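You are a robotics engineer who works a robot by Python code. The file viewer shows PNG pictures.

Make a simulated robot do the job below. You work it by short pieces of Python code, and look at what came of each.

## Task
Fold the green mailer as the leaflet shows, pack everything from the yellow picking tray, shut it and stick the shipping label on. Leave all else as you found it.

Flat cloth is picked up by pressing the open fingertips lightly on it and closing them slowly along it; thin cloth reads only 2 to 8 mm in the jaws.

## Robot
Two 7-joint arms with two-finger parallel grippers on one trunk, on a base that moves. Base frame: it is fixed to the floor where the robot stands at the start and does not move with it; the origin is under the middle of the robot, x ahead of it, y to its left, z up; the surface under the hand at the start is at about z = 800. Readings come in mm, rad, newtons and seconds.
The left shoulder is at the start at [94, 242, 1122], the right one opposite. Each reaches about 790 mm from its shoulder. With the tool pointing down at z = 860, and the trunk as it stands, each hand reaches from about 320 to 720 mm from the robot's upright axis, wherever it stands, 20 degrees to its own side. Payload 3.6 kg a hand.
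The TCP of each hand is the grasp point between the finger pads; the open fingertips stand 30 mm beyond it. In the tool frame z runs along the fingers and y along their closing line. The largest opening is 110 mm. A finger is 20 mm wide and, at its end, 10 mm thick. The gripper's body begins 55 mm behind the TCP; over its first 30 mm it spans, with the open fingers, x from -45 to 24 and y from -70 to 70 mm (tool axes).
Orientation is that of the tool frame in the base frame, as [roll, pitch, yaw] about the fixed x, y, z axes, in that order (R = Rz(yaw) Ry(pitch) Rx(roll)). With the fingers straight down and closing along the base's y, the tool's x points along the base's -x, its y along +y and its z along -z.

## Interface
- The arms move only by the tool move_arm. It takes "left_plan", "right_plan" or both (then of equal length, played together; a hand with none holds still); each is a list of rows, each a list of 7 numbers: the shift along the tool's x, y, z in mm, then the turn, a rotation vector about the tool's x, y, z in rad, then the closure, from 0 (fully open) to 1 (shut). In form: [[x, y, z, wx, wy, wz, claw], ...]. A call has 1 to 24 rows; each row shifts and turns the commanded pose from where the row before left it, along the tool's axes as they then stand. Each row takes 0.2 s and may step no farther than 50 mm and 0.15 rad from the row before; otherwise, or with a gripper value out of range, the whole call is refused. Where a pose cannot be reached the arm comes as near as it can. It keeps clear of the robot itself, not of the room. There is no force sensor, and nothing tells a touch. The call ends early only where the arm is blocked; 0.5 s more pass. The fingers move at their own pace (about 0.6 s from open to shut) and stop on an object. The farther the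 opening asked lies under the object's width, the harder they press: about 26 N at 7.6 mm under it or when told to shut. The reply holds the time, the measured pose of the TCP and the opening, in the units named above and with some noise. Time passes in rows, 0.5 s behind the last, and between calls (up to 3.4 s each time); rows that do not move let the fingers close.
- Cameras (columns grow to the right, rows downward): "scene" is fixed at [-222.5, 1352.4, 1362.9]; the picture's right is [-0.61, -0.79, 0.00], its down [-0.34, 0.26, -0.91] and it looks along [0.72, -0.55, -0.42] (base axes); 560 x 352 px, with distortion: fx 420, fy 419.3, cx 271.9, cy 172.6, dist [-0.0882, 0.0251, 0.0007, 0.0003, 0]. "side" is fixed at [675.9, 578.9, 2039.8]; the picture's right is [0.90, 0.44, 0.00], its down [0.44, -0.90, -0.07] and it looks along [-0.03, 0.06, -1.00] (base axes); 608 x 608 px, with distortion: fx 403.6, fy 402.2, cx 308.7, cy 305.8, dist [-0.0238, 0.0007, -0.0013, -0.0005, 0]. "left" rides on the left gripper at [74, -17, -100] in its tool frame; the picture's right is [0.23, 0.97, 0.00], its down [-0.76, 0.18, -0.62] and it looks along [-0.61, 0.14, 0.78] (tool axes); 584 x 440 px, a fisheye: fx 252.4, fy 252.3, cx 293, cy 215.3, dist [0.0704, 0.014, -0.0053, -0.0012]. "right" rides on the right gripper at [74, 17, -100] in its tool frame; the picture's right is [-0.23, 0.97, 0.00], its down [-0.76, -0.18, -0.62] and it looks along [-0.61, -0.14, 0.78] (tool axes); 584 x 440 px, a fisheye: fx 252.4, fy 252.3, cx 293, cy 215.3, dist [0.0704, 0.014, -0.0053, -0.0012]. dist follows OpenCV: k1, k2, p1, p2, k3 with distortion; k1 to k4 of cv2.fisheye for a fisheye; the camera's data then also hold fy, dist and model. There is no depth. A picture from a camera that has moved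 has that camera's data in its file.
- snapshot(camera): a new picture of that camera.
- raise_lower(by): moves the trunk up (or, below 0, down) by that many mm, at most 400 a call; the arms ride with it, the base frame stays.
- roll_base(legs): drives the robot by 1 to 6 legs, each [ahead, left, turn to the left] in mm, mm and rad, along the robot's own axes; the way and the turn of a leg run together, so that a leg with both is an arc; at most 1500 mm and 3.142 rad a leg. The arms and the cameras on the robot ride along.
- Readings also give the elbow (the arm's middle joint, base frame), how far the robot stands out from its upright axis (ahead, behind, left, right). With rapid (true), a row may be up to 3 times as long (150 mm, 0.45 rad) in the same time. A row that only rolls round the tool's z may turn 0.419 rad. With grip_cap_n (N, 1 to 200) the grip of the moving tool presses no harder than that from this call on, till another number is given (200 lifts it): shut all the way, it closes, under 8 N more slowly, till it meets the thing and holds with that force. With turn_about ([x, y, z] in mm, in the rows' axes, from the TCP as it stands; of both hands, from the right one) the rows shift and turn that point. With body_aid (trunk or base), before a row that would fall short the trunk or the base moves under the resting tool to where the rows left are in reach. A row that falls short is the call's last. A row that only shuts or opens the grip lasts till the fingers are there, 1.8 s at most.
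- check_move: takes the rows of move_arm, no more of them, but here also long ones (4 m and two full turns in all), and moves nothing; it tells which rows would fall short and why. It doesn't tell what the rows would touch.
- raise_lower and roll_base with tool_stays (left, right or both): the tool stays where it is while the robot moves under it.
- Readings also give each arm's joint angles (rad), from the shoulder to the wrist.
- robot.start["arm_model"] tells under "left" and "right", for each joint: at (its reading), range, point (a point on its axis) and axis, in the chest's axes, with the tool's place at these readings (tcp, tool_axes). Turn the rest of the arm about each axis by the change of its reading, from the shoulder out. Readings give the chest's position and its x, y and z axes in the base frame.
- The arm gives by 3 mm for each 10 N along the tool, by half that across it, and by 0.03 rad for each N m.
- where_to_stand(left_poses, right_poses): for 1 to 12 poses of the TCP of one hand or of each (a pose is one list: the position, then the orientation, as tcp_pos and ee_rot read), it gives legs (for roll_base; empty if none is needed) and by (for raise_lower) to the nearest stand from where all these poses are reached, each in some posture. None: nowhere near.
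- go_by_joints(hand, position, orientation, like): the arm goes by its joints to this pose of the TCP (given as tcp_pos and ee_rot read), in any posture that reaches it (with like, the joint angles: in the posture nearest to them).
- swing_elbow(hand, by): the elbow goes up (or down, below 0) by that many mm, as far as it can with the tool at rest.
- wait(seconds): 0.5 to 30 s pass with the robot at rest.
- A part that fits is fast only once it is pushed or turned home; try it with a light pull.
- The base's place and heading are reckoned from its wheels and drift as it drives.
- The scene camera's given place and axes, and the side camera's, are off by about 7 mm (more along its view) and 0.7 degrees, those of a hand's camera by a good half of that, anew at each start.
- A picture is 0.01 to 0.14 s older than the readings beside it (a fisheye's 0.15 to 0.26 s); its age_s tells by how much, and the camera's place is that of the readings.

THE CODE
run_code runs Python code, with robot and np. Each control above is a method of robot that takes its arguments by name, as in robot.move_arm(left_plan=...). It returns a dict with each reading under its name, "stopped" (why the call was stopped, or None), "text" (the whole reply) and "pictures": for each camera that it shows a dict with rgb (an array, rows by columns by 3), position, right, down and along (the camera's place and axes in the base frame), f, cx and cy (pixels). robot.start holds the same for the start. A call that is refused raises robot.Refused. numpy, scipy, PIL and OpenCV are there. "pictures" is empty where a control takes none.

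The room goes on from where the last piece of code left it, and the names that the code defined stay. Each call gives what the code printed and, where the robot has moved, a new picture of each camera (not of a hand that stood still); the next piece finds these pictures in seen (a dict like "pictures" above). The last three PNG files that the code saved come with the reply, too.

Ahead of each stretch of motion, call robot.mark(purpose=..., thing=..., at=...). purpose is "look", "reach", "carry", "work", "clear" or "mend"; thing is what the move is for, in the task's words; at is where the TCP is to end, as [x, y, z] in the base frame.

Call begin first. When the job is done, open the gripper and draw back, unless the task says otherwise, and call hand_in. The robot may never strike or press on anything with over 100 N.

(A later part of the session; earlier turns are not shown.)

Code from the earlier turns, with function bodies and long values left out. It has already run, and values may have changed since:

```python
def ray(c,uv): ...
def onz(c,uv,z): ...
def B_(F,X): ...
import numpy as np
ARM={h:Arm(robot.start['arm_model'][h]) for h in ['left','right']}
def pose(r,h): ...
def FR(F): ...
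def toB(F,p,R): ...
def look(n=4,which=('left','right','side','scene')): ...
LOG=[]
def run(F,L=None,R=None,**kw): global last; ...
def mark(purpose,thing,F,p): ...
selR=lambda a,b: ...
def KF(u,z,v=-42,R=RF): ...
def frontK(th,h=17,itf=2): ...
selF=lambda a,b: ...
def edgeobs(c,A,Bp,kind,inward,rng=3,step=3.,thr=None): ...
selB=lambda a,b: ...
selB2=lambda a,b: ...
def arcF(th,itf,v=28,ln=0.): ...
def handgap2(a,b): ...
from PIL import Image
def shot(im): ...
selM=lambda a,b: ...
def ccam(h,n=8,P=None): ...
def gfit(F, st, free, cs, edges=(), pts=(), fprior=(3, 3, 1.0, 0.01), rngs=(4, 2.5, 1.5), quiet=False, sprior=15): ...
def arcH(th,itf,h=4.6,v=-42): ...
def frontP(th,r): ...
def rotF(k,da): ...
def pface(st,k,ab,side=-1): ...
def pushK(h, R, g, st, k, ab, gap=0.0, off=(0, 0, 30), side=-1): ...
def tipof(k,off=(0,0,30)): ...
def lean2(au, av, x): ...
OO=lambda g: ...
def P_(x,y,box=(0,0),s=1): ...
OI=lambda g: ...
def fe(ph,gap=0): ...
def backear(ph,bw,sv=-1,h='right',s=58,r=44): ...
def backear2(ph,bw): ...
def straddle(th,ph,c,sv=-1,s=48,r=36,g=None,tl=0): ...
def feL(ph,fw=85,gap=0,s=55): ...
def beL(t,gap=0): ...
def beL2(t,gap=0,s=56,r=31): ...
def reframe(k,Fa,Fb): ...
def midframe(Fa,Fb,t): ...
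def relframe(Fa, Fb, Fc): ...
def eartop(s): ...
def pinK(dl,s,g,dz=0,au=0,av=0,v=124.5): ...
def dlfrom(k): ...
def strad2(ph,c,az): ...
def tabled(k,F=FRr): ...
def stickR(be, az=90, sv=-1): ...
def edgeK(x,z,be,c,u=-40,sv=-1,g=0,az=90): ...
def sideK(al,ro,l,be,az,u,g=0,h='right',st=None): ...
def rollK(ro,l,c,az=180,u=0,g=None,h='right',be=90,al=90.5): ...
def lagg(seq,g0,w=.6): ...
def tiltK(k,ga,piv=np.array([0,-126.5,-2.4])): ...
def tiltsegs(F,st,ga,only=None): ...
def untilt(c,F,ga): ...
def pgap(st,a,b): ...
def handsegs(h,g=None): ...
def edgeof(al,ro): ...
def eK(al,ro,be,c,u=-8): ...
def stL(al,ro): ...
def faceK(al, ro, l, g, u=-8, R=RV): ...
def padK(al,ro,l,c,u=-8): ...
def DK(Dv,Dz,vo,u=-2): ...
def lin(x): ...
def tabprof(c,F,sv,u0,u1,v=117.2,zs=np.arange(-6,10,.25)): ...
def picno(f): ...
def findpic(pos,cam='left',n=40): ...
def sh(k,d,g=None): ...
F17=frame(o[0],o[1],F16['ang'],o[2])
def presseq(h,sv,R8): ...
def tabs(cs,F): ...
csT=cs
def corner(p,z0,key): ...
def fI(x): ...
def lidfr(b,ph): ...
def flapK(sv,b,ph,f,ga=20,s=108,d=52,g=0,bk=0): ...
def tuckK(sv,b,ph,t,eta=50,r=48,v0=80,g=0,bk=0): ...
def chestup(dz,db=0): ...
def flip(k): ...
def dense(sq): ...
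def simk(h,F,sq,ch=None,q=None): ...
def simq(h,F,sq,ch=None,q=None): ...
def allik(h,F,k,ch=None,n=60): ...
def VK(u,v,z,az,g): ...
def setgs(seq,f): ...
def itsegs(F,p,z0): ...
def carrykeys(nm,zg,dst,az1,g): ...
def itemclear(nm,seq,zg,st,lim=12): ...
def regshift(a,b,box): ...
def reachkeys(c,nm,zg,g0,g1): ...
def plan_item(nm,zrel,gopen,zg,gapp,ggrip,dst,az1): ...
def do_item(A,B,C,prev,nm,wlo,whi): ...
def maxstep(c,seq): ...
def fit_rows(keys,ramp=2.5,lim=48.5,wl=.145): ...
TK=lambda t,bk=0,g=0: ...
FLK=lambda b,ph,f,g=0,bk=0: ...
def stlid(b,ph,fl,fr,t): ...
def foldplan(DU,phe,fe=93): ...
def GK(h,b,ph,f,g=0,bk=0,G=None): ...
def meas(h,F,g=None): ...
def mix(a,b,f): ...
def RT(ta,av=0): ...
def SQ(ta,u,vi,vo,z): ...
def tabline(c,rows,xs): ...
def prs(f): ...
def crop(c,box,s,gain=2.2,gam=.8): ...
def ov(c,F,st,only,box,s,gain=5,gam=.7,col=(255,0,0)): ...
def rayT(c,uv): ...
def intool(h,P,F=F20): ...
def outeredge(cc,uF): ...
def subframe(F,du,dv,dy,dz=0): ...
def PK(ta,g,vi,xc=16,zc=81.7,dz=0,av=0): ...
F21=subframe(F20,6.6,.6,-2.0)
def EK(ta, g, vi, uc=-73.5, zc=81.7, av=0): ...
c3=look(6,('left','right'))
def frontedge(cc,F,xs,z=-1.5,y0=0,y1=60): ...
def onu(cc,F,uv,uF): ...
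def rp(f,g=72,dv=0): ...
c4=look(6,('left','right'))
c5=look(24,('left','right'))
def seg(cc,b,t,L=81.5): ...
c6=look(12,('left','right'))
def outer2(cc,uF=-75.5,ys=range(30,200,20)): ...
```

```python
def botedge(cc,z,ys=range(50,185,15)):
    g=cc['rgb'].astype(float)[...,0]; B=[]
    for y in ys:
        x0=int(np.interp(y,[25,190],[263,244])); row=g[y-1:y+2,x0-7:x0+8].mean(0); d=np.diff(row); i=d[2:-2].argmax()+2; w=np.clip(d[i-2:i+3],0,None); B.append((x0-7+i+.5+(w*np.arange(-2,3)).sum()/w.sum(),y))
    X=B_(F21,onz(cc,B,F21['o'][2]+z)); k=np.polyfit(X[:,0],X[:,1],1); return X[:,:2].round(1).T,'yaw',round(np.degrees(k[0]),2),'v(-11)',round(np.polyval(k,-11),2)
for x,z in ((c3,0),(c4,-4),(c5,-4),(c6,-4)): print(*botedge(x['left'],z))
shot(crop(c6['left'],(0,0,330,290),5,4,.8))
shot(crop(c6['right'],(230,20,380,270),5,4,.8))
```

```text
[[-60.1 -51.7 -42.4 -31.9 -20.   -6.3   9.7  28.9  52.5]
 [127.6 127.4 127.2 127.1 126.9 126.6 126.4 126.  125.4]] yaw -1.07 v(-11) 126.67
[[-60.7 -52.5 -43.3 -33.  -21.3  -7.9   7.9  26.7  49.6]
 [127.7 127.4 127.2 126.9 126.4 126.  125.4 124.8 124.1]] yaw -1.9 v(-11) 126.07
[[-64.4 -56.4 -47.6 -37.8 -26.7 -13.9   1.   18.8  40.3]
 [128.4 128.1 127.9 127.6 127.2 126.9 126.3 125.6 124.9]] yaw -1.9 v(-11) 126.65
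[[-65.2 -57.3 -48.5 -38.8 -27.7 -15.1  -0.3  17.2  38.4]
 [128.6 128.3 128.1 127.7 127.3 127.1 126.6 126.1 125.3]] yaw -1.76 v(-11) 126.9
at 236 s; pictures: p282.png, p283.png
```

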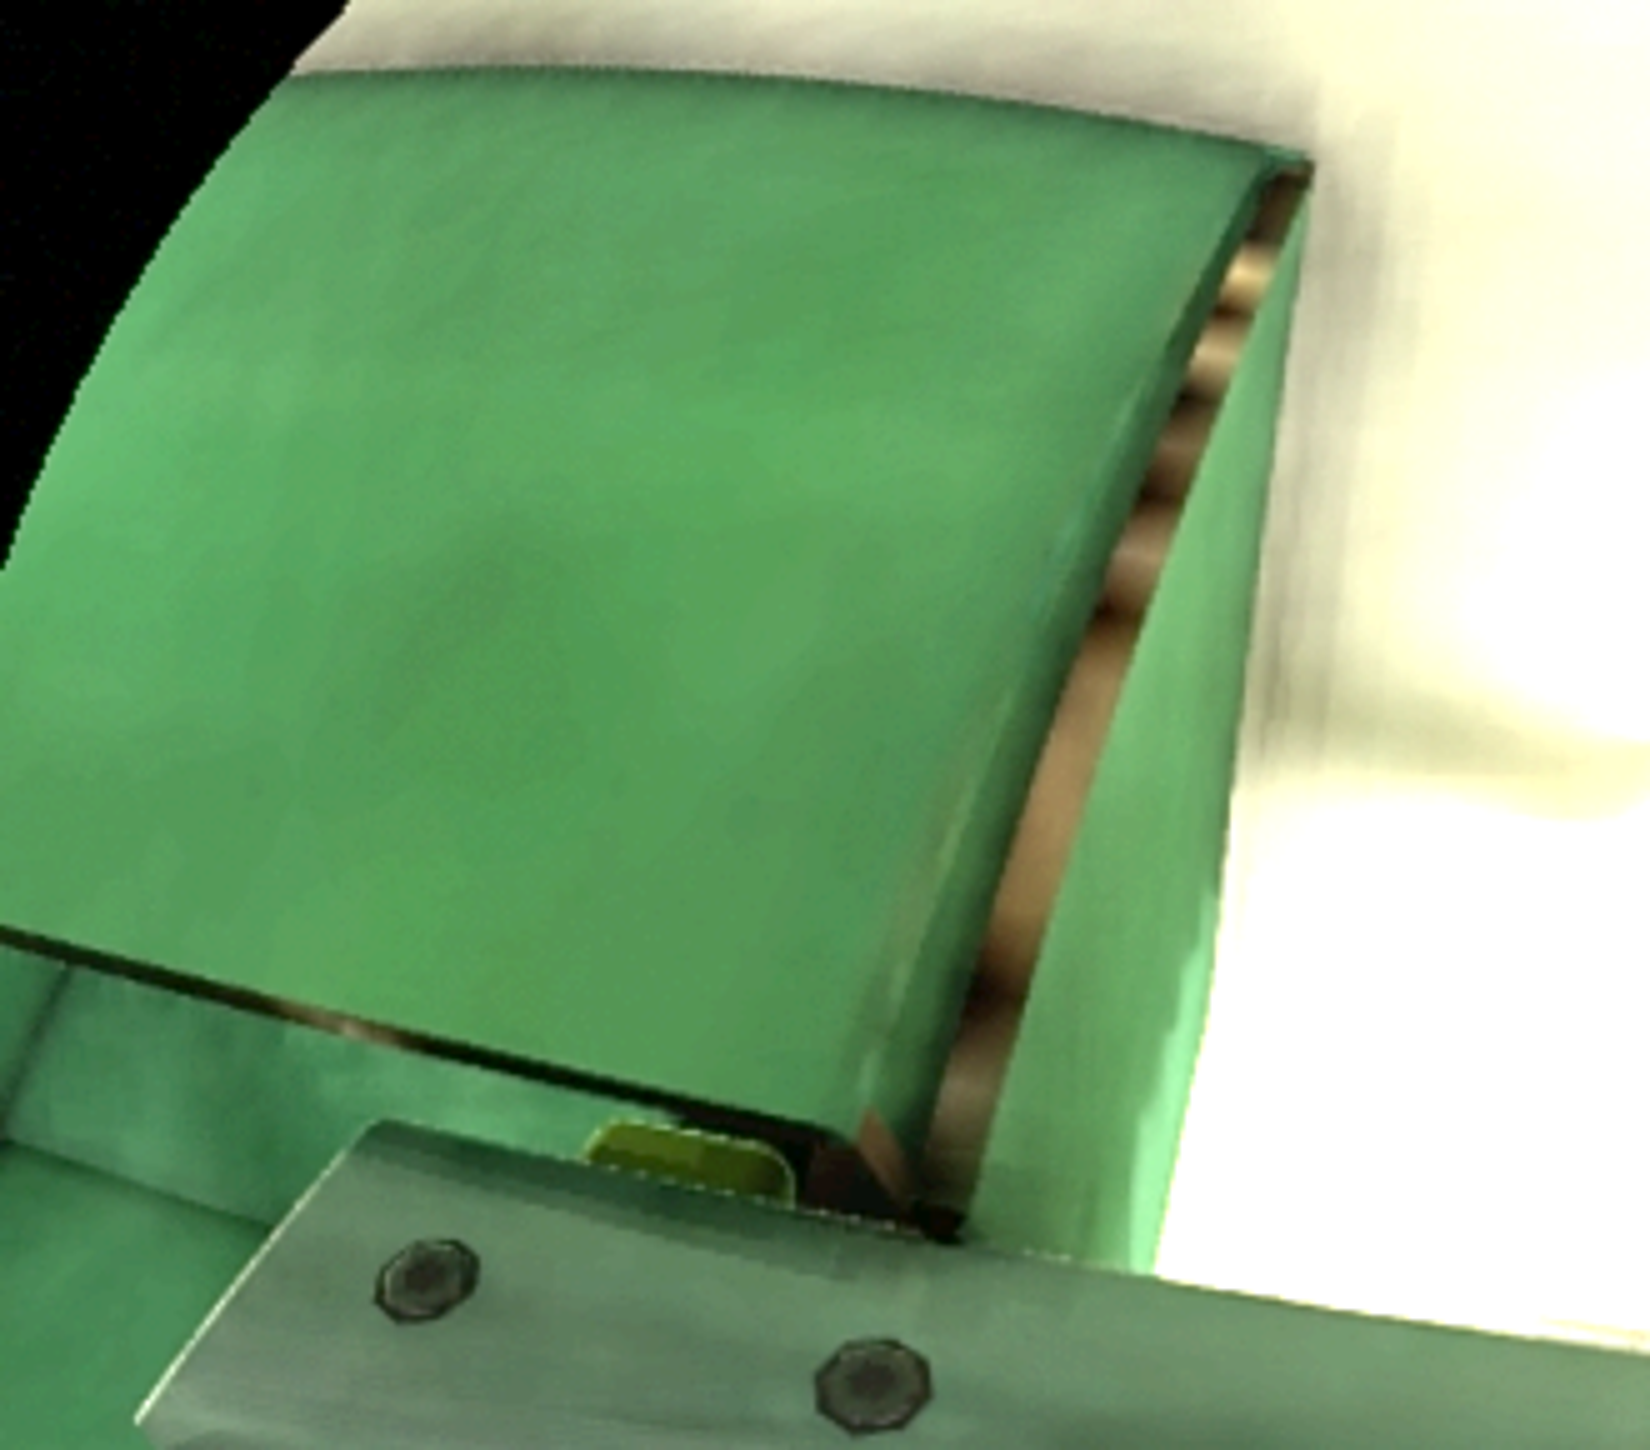

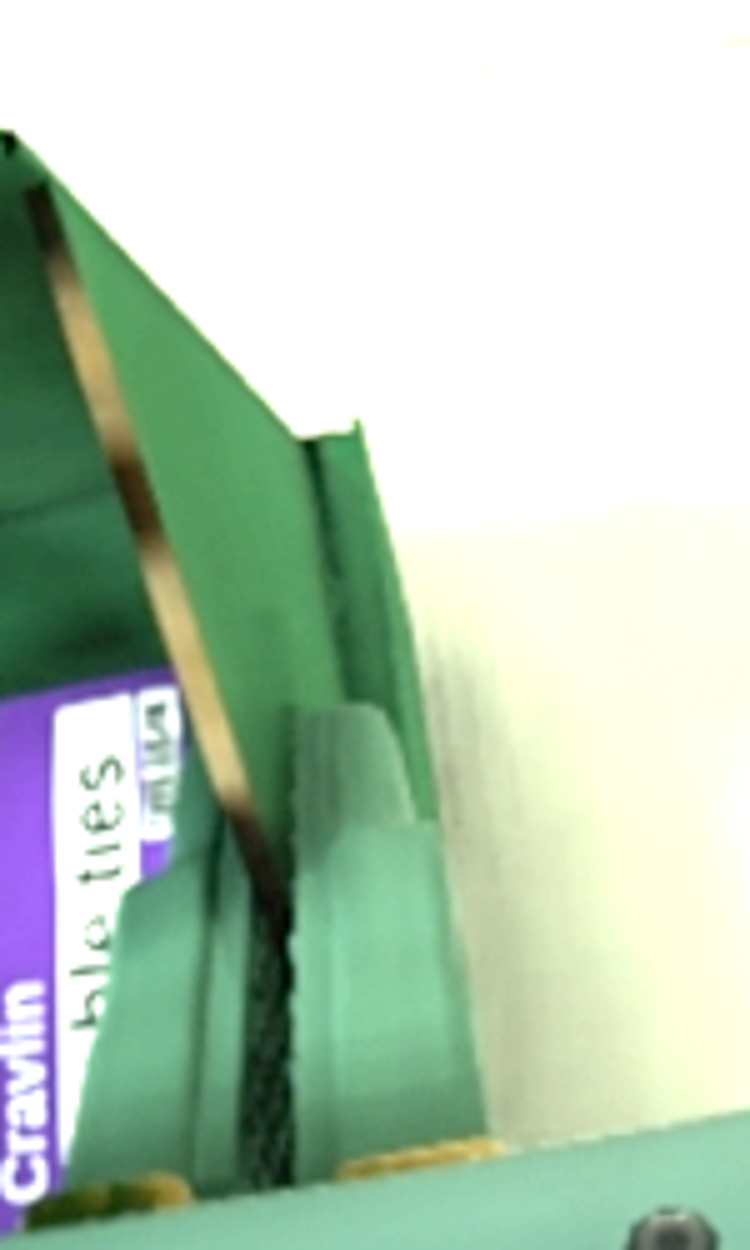

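```python
def sliver(cc):
    im=lin(cc['rgb']); R_=im[...,0]
    # orange edge
    E=[]
    for y in range(214,246,2):
        row=R_[y,143:160]; d=np.diff(row); i=d.argmax(); a,b=max(i-2,0),i+3; w=np.clip(d[a:b],0,None); E.append((143+.5+(w*np.arange(a,a+len(w))).sum()/w.sum(),y))
    Xo=B_(F21,onz(cc,E,F21['o'][2]+30)); ko=np.polyfit(Xo[:,0],Xo[:,1],1)
    out=[]
    for ys in (range(198,228),range(256,280)):
        S=[];W=[]
        for y in ys:
            x1=int(min(np.interp(y,[e[1] for e in E],[e[0] for e in E])-1.5,151)); x0=x1-11
            row=im[y,x0:x1,2]; e=np.clip(row-np.median(row)-.0002,0,None)
            if e.sum()>1e-4 and e.max()<.5: S.append((x0+(e**2*np.arange(len(e))).sum()/(e**2).sum(),y)); W.append(e.sum())
        if not S: out.append(None); continue
        X=B_(F21,onz(cc,S,F21['o'][2]-2)); W=np.array(W); dv=X[:,1]-np.polyval(ko,X[:,0]); ok=np.abs(dv-np.median(dv))<2
        out.append((round(float(np.average(dv[ok],weights=np.minimum(W[ok],np.median(W)))),2),int(ok.sum()),round(float(np.median(W)*1e3),2)))
    return out,round(np.degrees(ko[0]),1),round(ko[1],1)
for nm in ('csq','cs','c22','c1','c2','c3','c4','c5','c6'):
    print(nm,sliver(globals()[nm]['right']))
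shot(np.hstack([crop(globals()[nm]['right'],(132,190,156,285),12,12,.7) for nm in ('csq','c22','c1','c4','c5','c6')]))
```

```text
csq ([(44.92, 22, 4.7), (47.07, 11, 2.33)], np.float64(3.4), np.float64(76.0))
cs ([(36.18, 6, 0.23), (37.5, 12, 0.43)], np.float64(3.0), np.float64(72.7))
c22 ([(44.77, 7, 0.33), (36.94, 3, 2.37)], np.float64(3.9), np.float64(72.3))
c1 ([(44.46, 8, 0.25), (36.97, 3, 3.04)], np.float64(3.3), np.float64(72.1))
c2 ([(41.03, 10, 0.24), (44.77, 4, 0.27)], np.float64(3.3), np.float64(71.0))
c3 ([(47.12, 11, 0.41), (44.44, 7, 0.27)], np.float64(-2.1), np.float64(74.7))
c4 ([(47.72, 7, 0.24), (43.57, 4, 0.98)], np.float64(-2.8), np.float64(71.1))
c5 ([(47.33, 10, 0.24), (44.91, 4, 0.41)], np.float64(-2.7), np.float64(71.8))
c6 ([(47.32, 9, 0.38), (45.34, 4, 0.27)], np.float64(-2.2), np.float64(72.2))
at 236 s; pictures: p284.png
```

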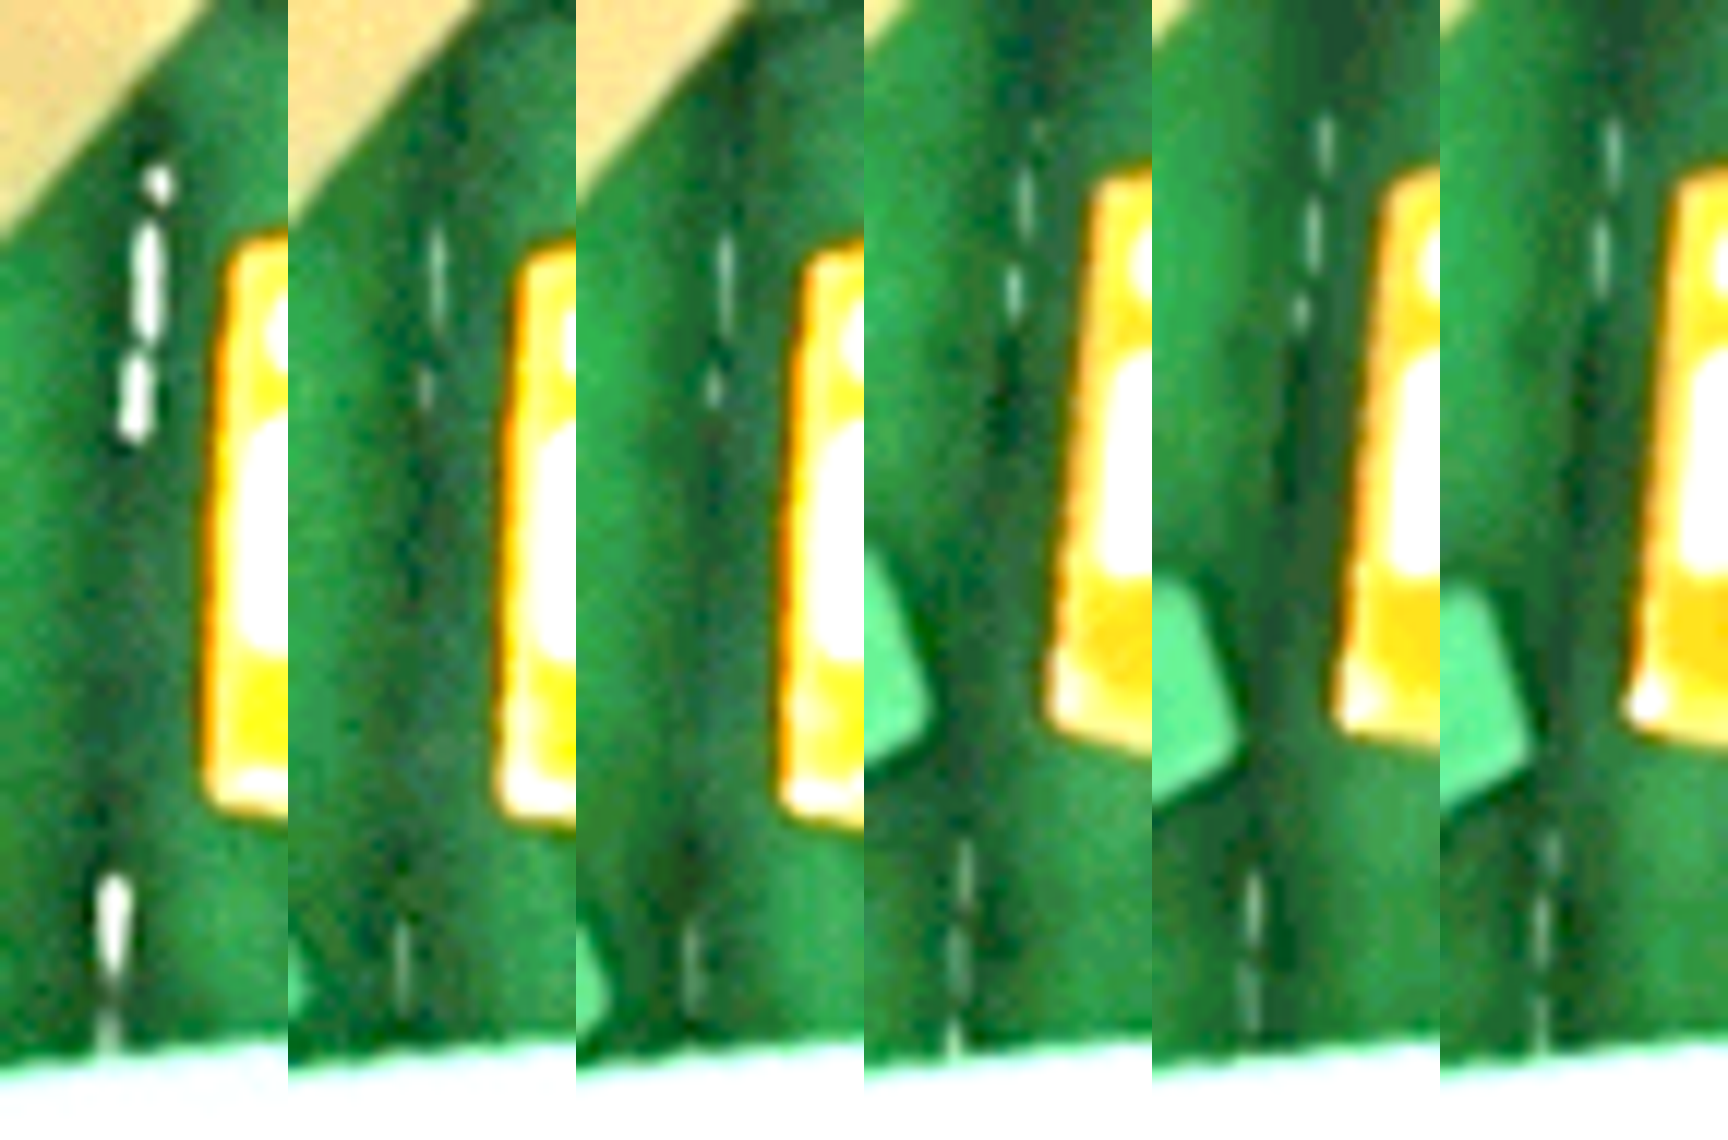

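```python
from PIL import ImageDraw
def sheet(ns,w=240,h=180,cols=8):
    rows=-(-len(ns)//cols); S=Image.new('RGB',(cols*w,rows*h))
    for i,n in enumerate(ns):
        im=Image.open(f'p{n}.png').convert('RGB'); im.thumbnail((w,h)); S.paste(im,((i%cols)*w,(i//cols)*h)); ImageDraw.Draw(S).text(((i%cols)*w+3,(i//cols)*h+3),str(n),fill=(255,0,0))
    return np.array(S)
shot(sheet(range(101,165))); shot(sheet(range(165,229)))
```

```text
at 236 s; pictures: p285.png, p286.png
```

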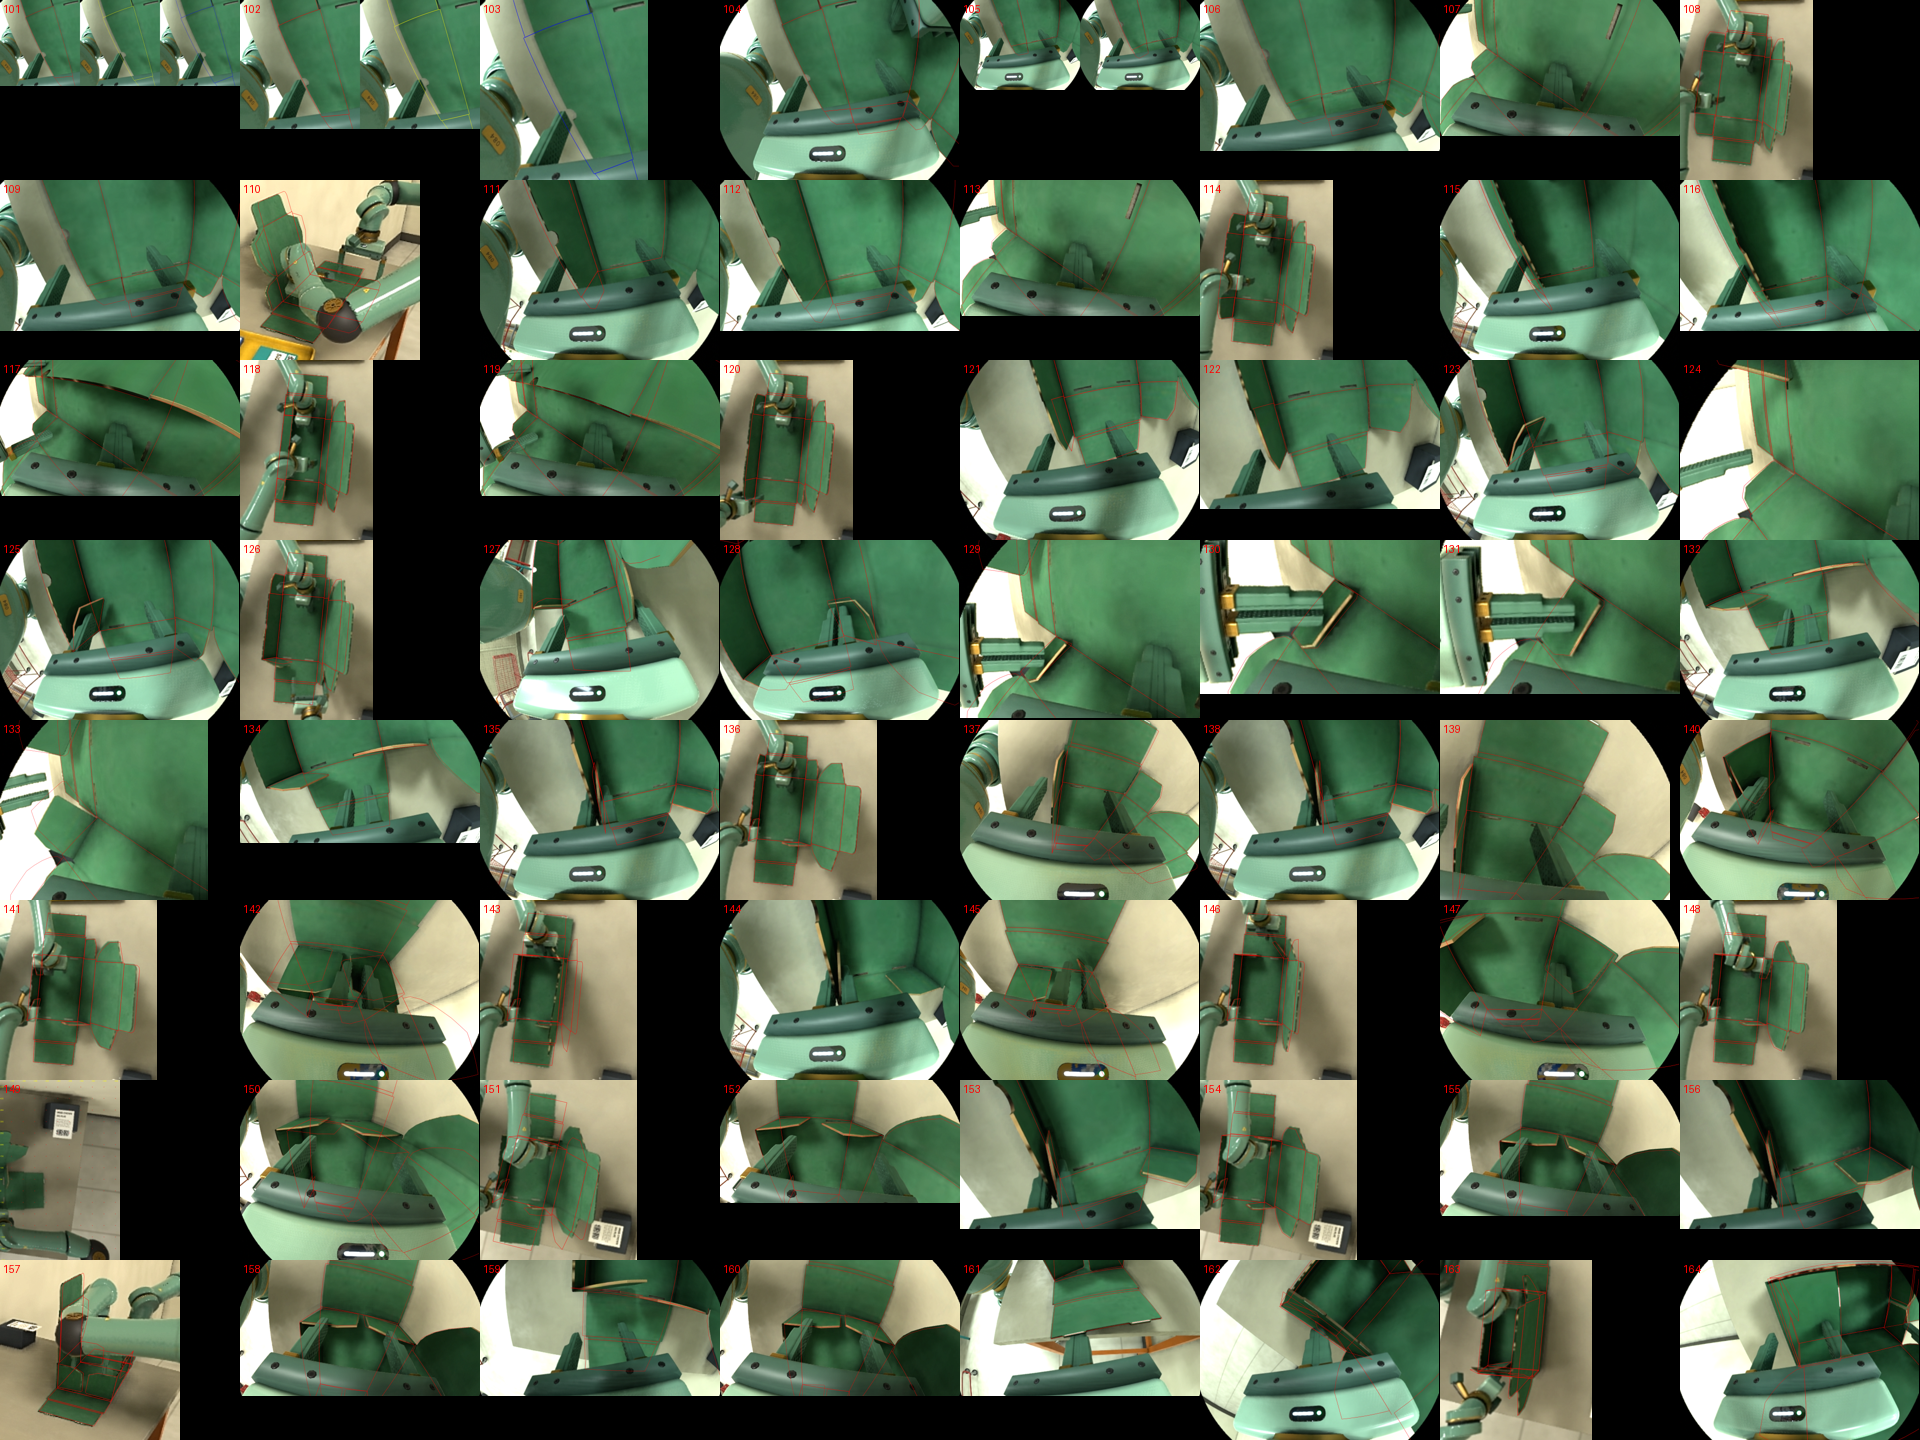

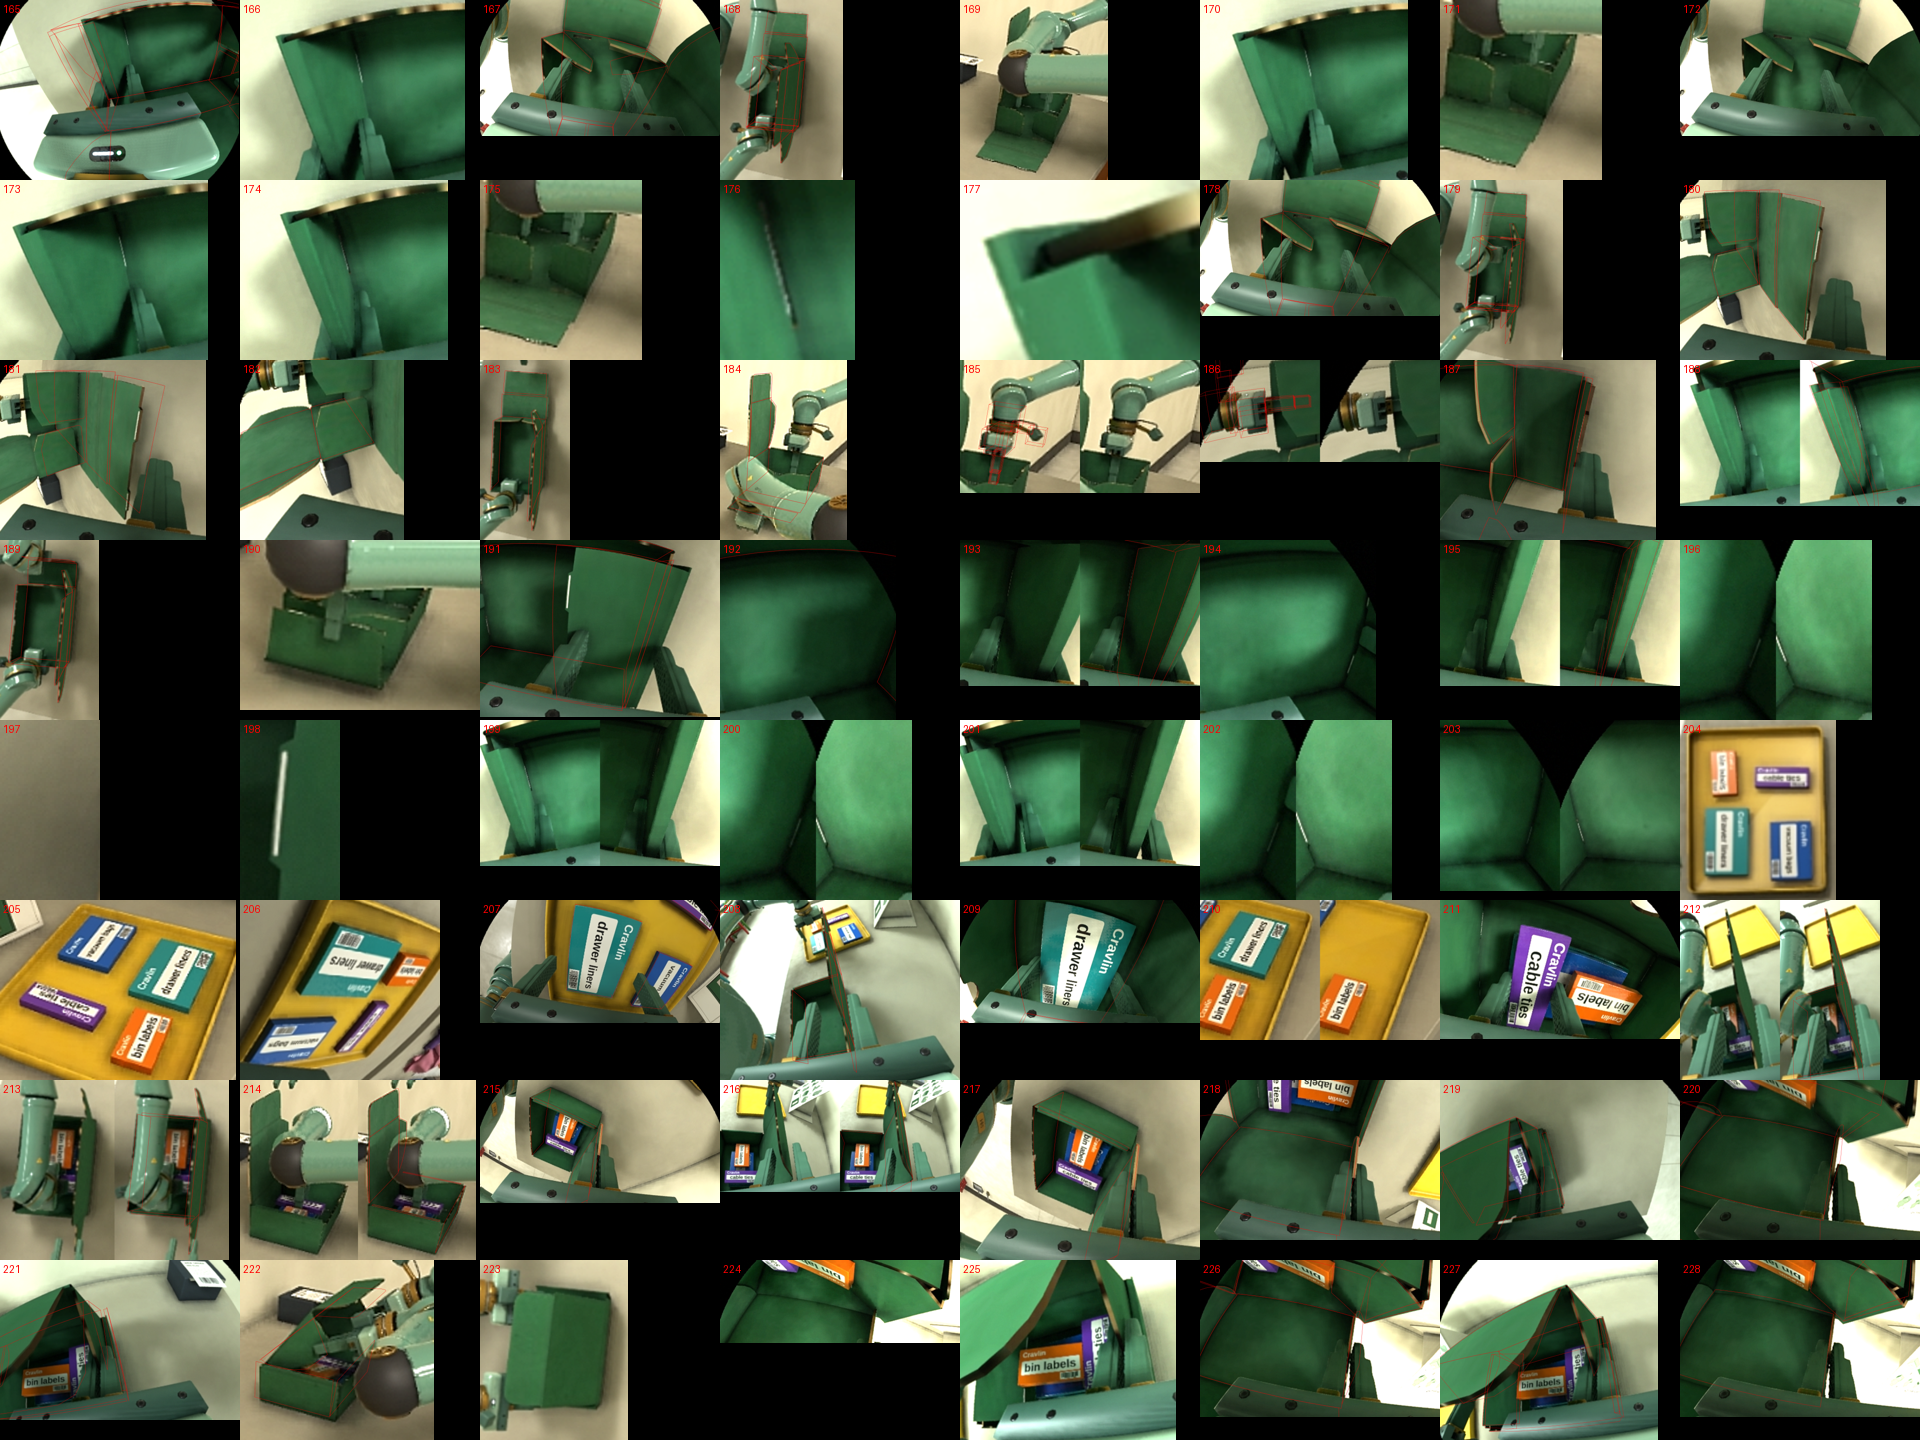

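View /workdir/runs/start0/p198.png

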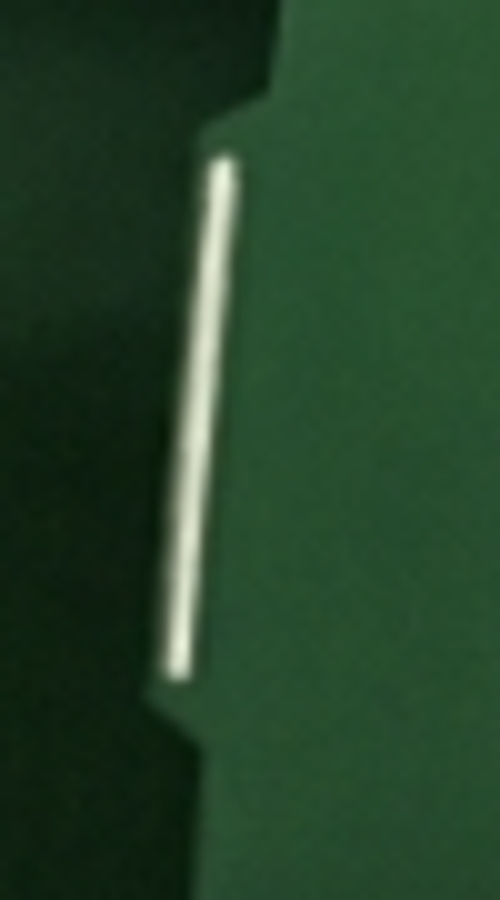

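View /workdir/runs/start0/p202.png

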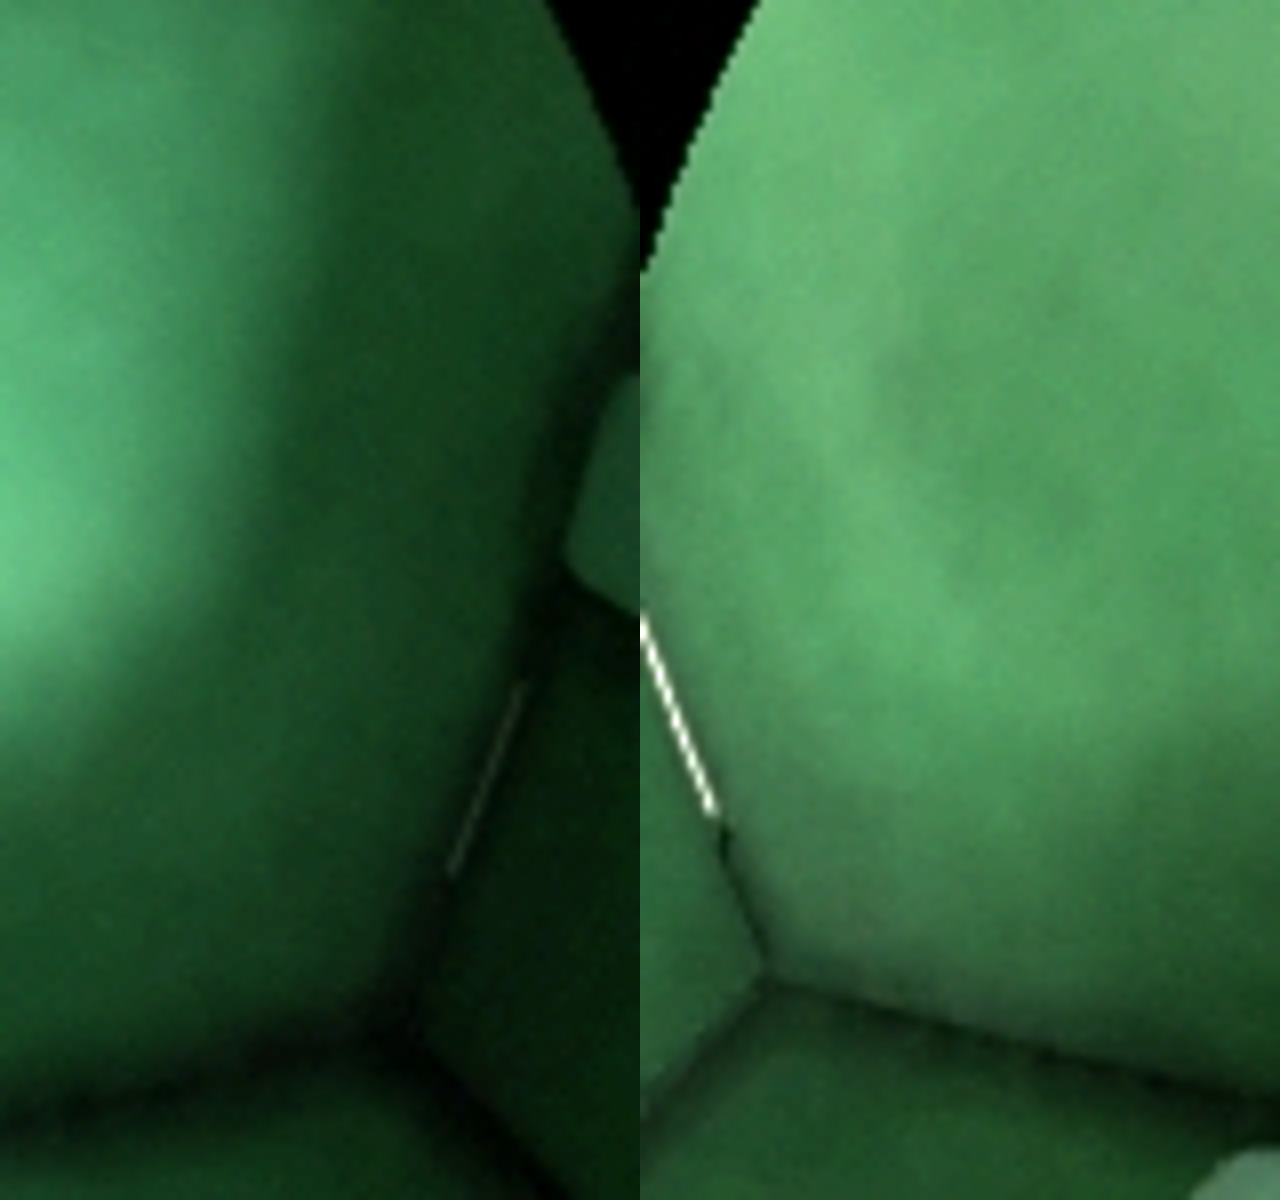

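View /workdir/runs/start0/p203.png

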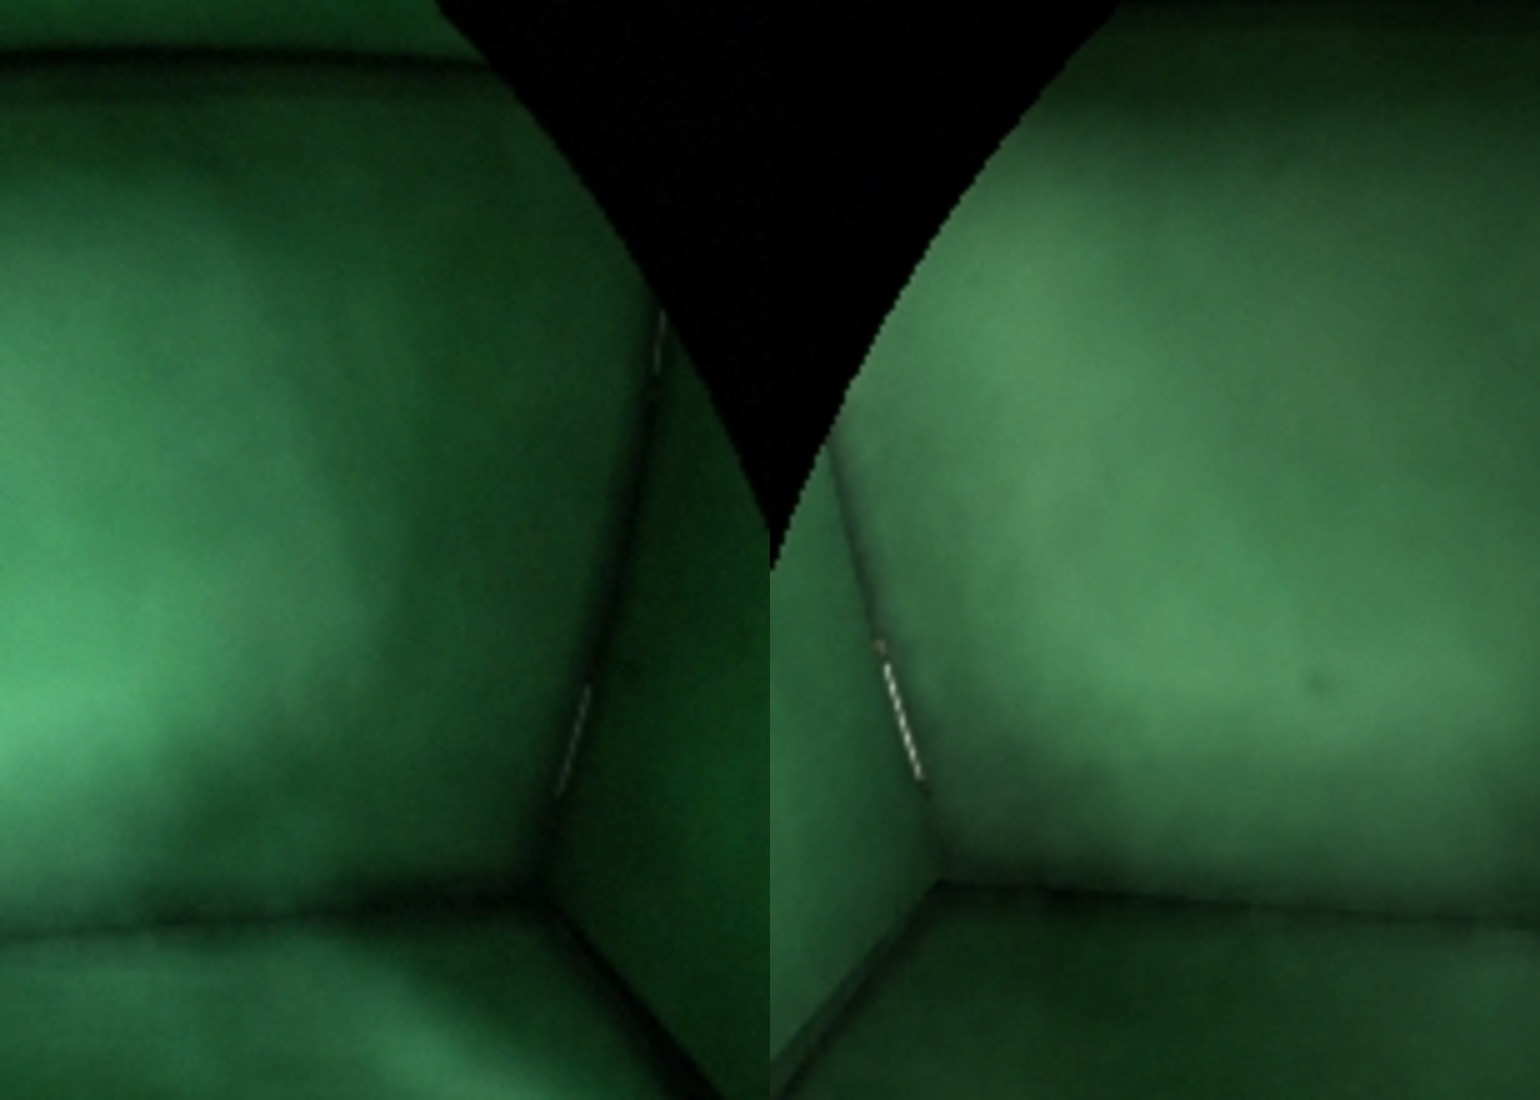

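View /workdir/runs/start0/p201.png

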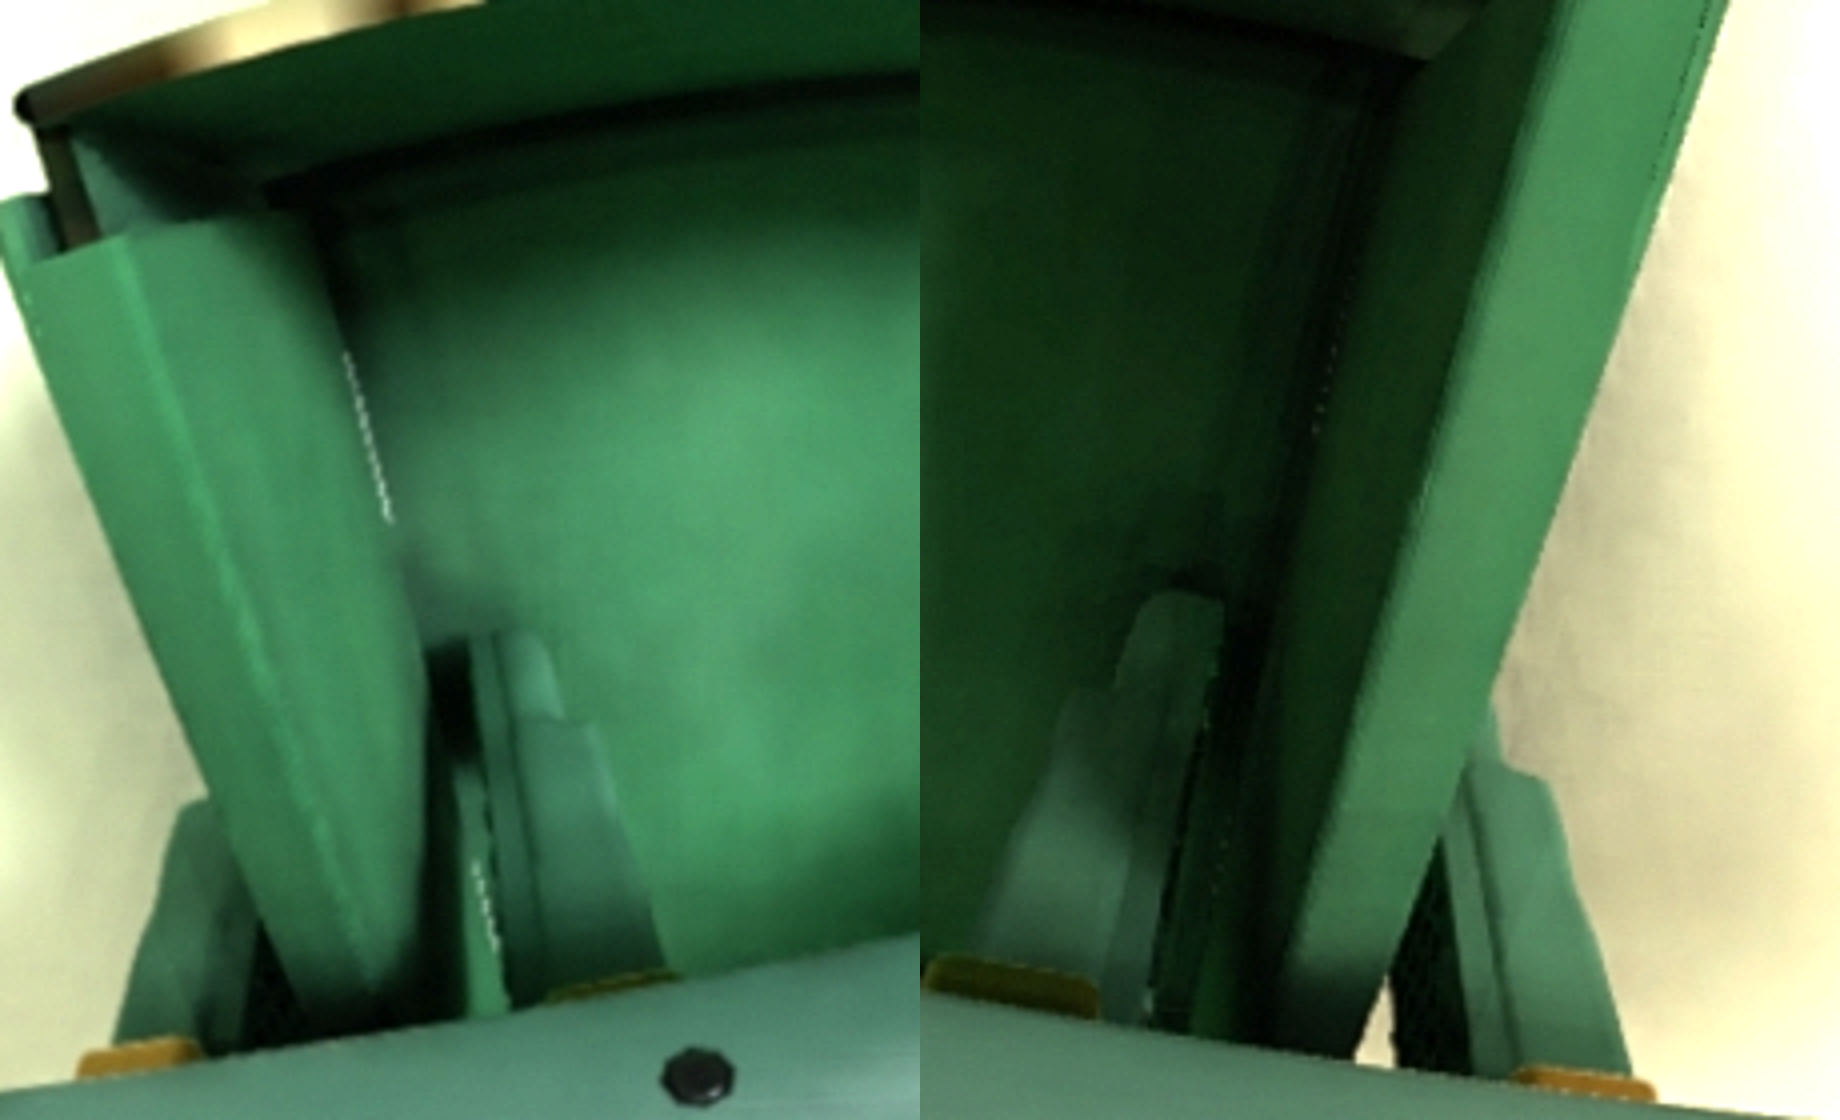

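```python
im=lin(np.array(Image.open('p198.png').convert('RGB')).astype(float))
for y in (300,420,540):
    row=im[y]; G=row[330:380,1].mean(); r=row[140:290,0]; b=np.linspace(r[:10].mean(),r[-10:].mean(),len(r)); print('free tab white',(r-b).sum()/G*30/525,'mm*ratio; peak ratio',r.max()/G)
for k in ('F16','F17','F15','F18'):
    if k in globals(): print(k,globals()[k]['o'].round(1),globals()[k]['ang'])
tabs(csT,F17)
print({h:B_(F17,csT[h]['position']).round(0) for h in ARM})
shot(np.hstack([crop(csT['left'],(0,0,584,440),1.65,4,.7),crop(csT['right'],(0,0,584,440),1.65,4,.7)]))
```

```text
free tab white 11.360306513161918 mm*ratio; peak ratio 8.77463919646422
free tab white 12.752275210125385 mm*ratio; peak ratio 9.989585888830128
free tab white 12.610700393589129 mm*ratio; peak ratio 10.718119447476203
F16 [440.  275.9 801.5] 21.614902589075125
F17 [384.8 415.3 801.5] 21.614902589075125
F15 [437.7 273.9 801.5] 21.900316844902633
F18 [533.5 474.3 801.5] 21.614902589075125
L cam, R back [ 25. 145.] peak z -2.0 G 6.86 white 6.35
L cam, R front [ 5. 55.] peak z -6.0 G 0.0 white 0.76
R cam, L back [546. 149.] peak z -2.5 G 0.38 white 2.21
R cam, L front [564.  62.] peak z -2.25 G 0.07 white 3.37
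{'left': array([-65.,  96., 201.]), 'right': array([-76., -86., 211.])}
at 236 s; pictures: p287.png
```

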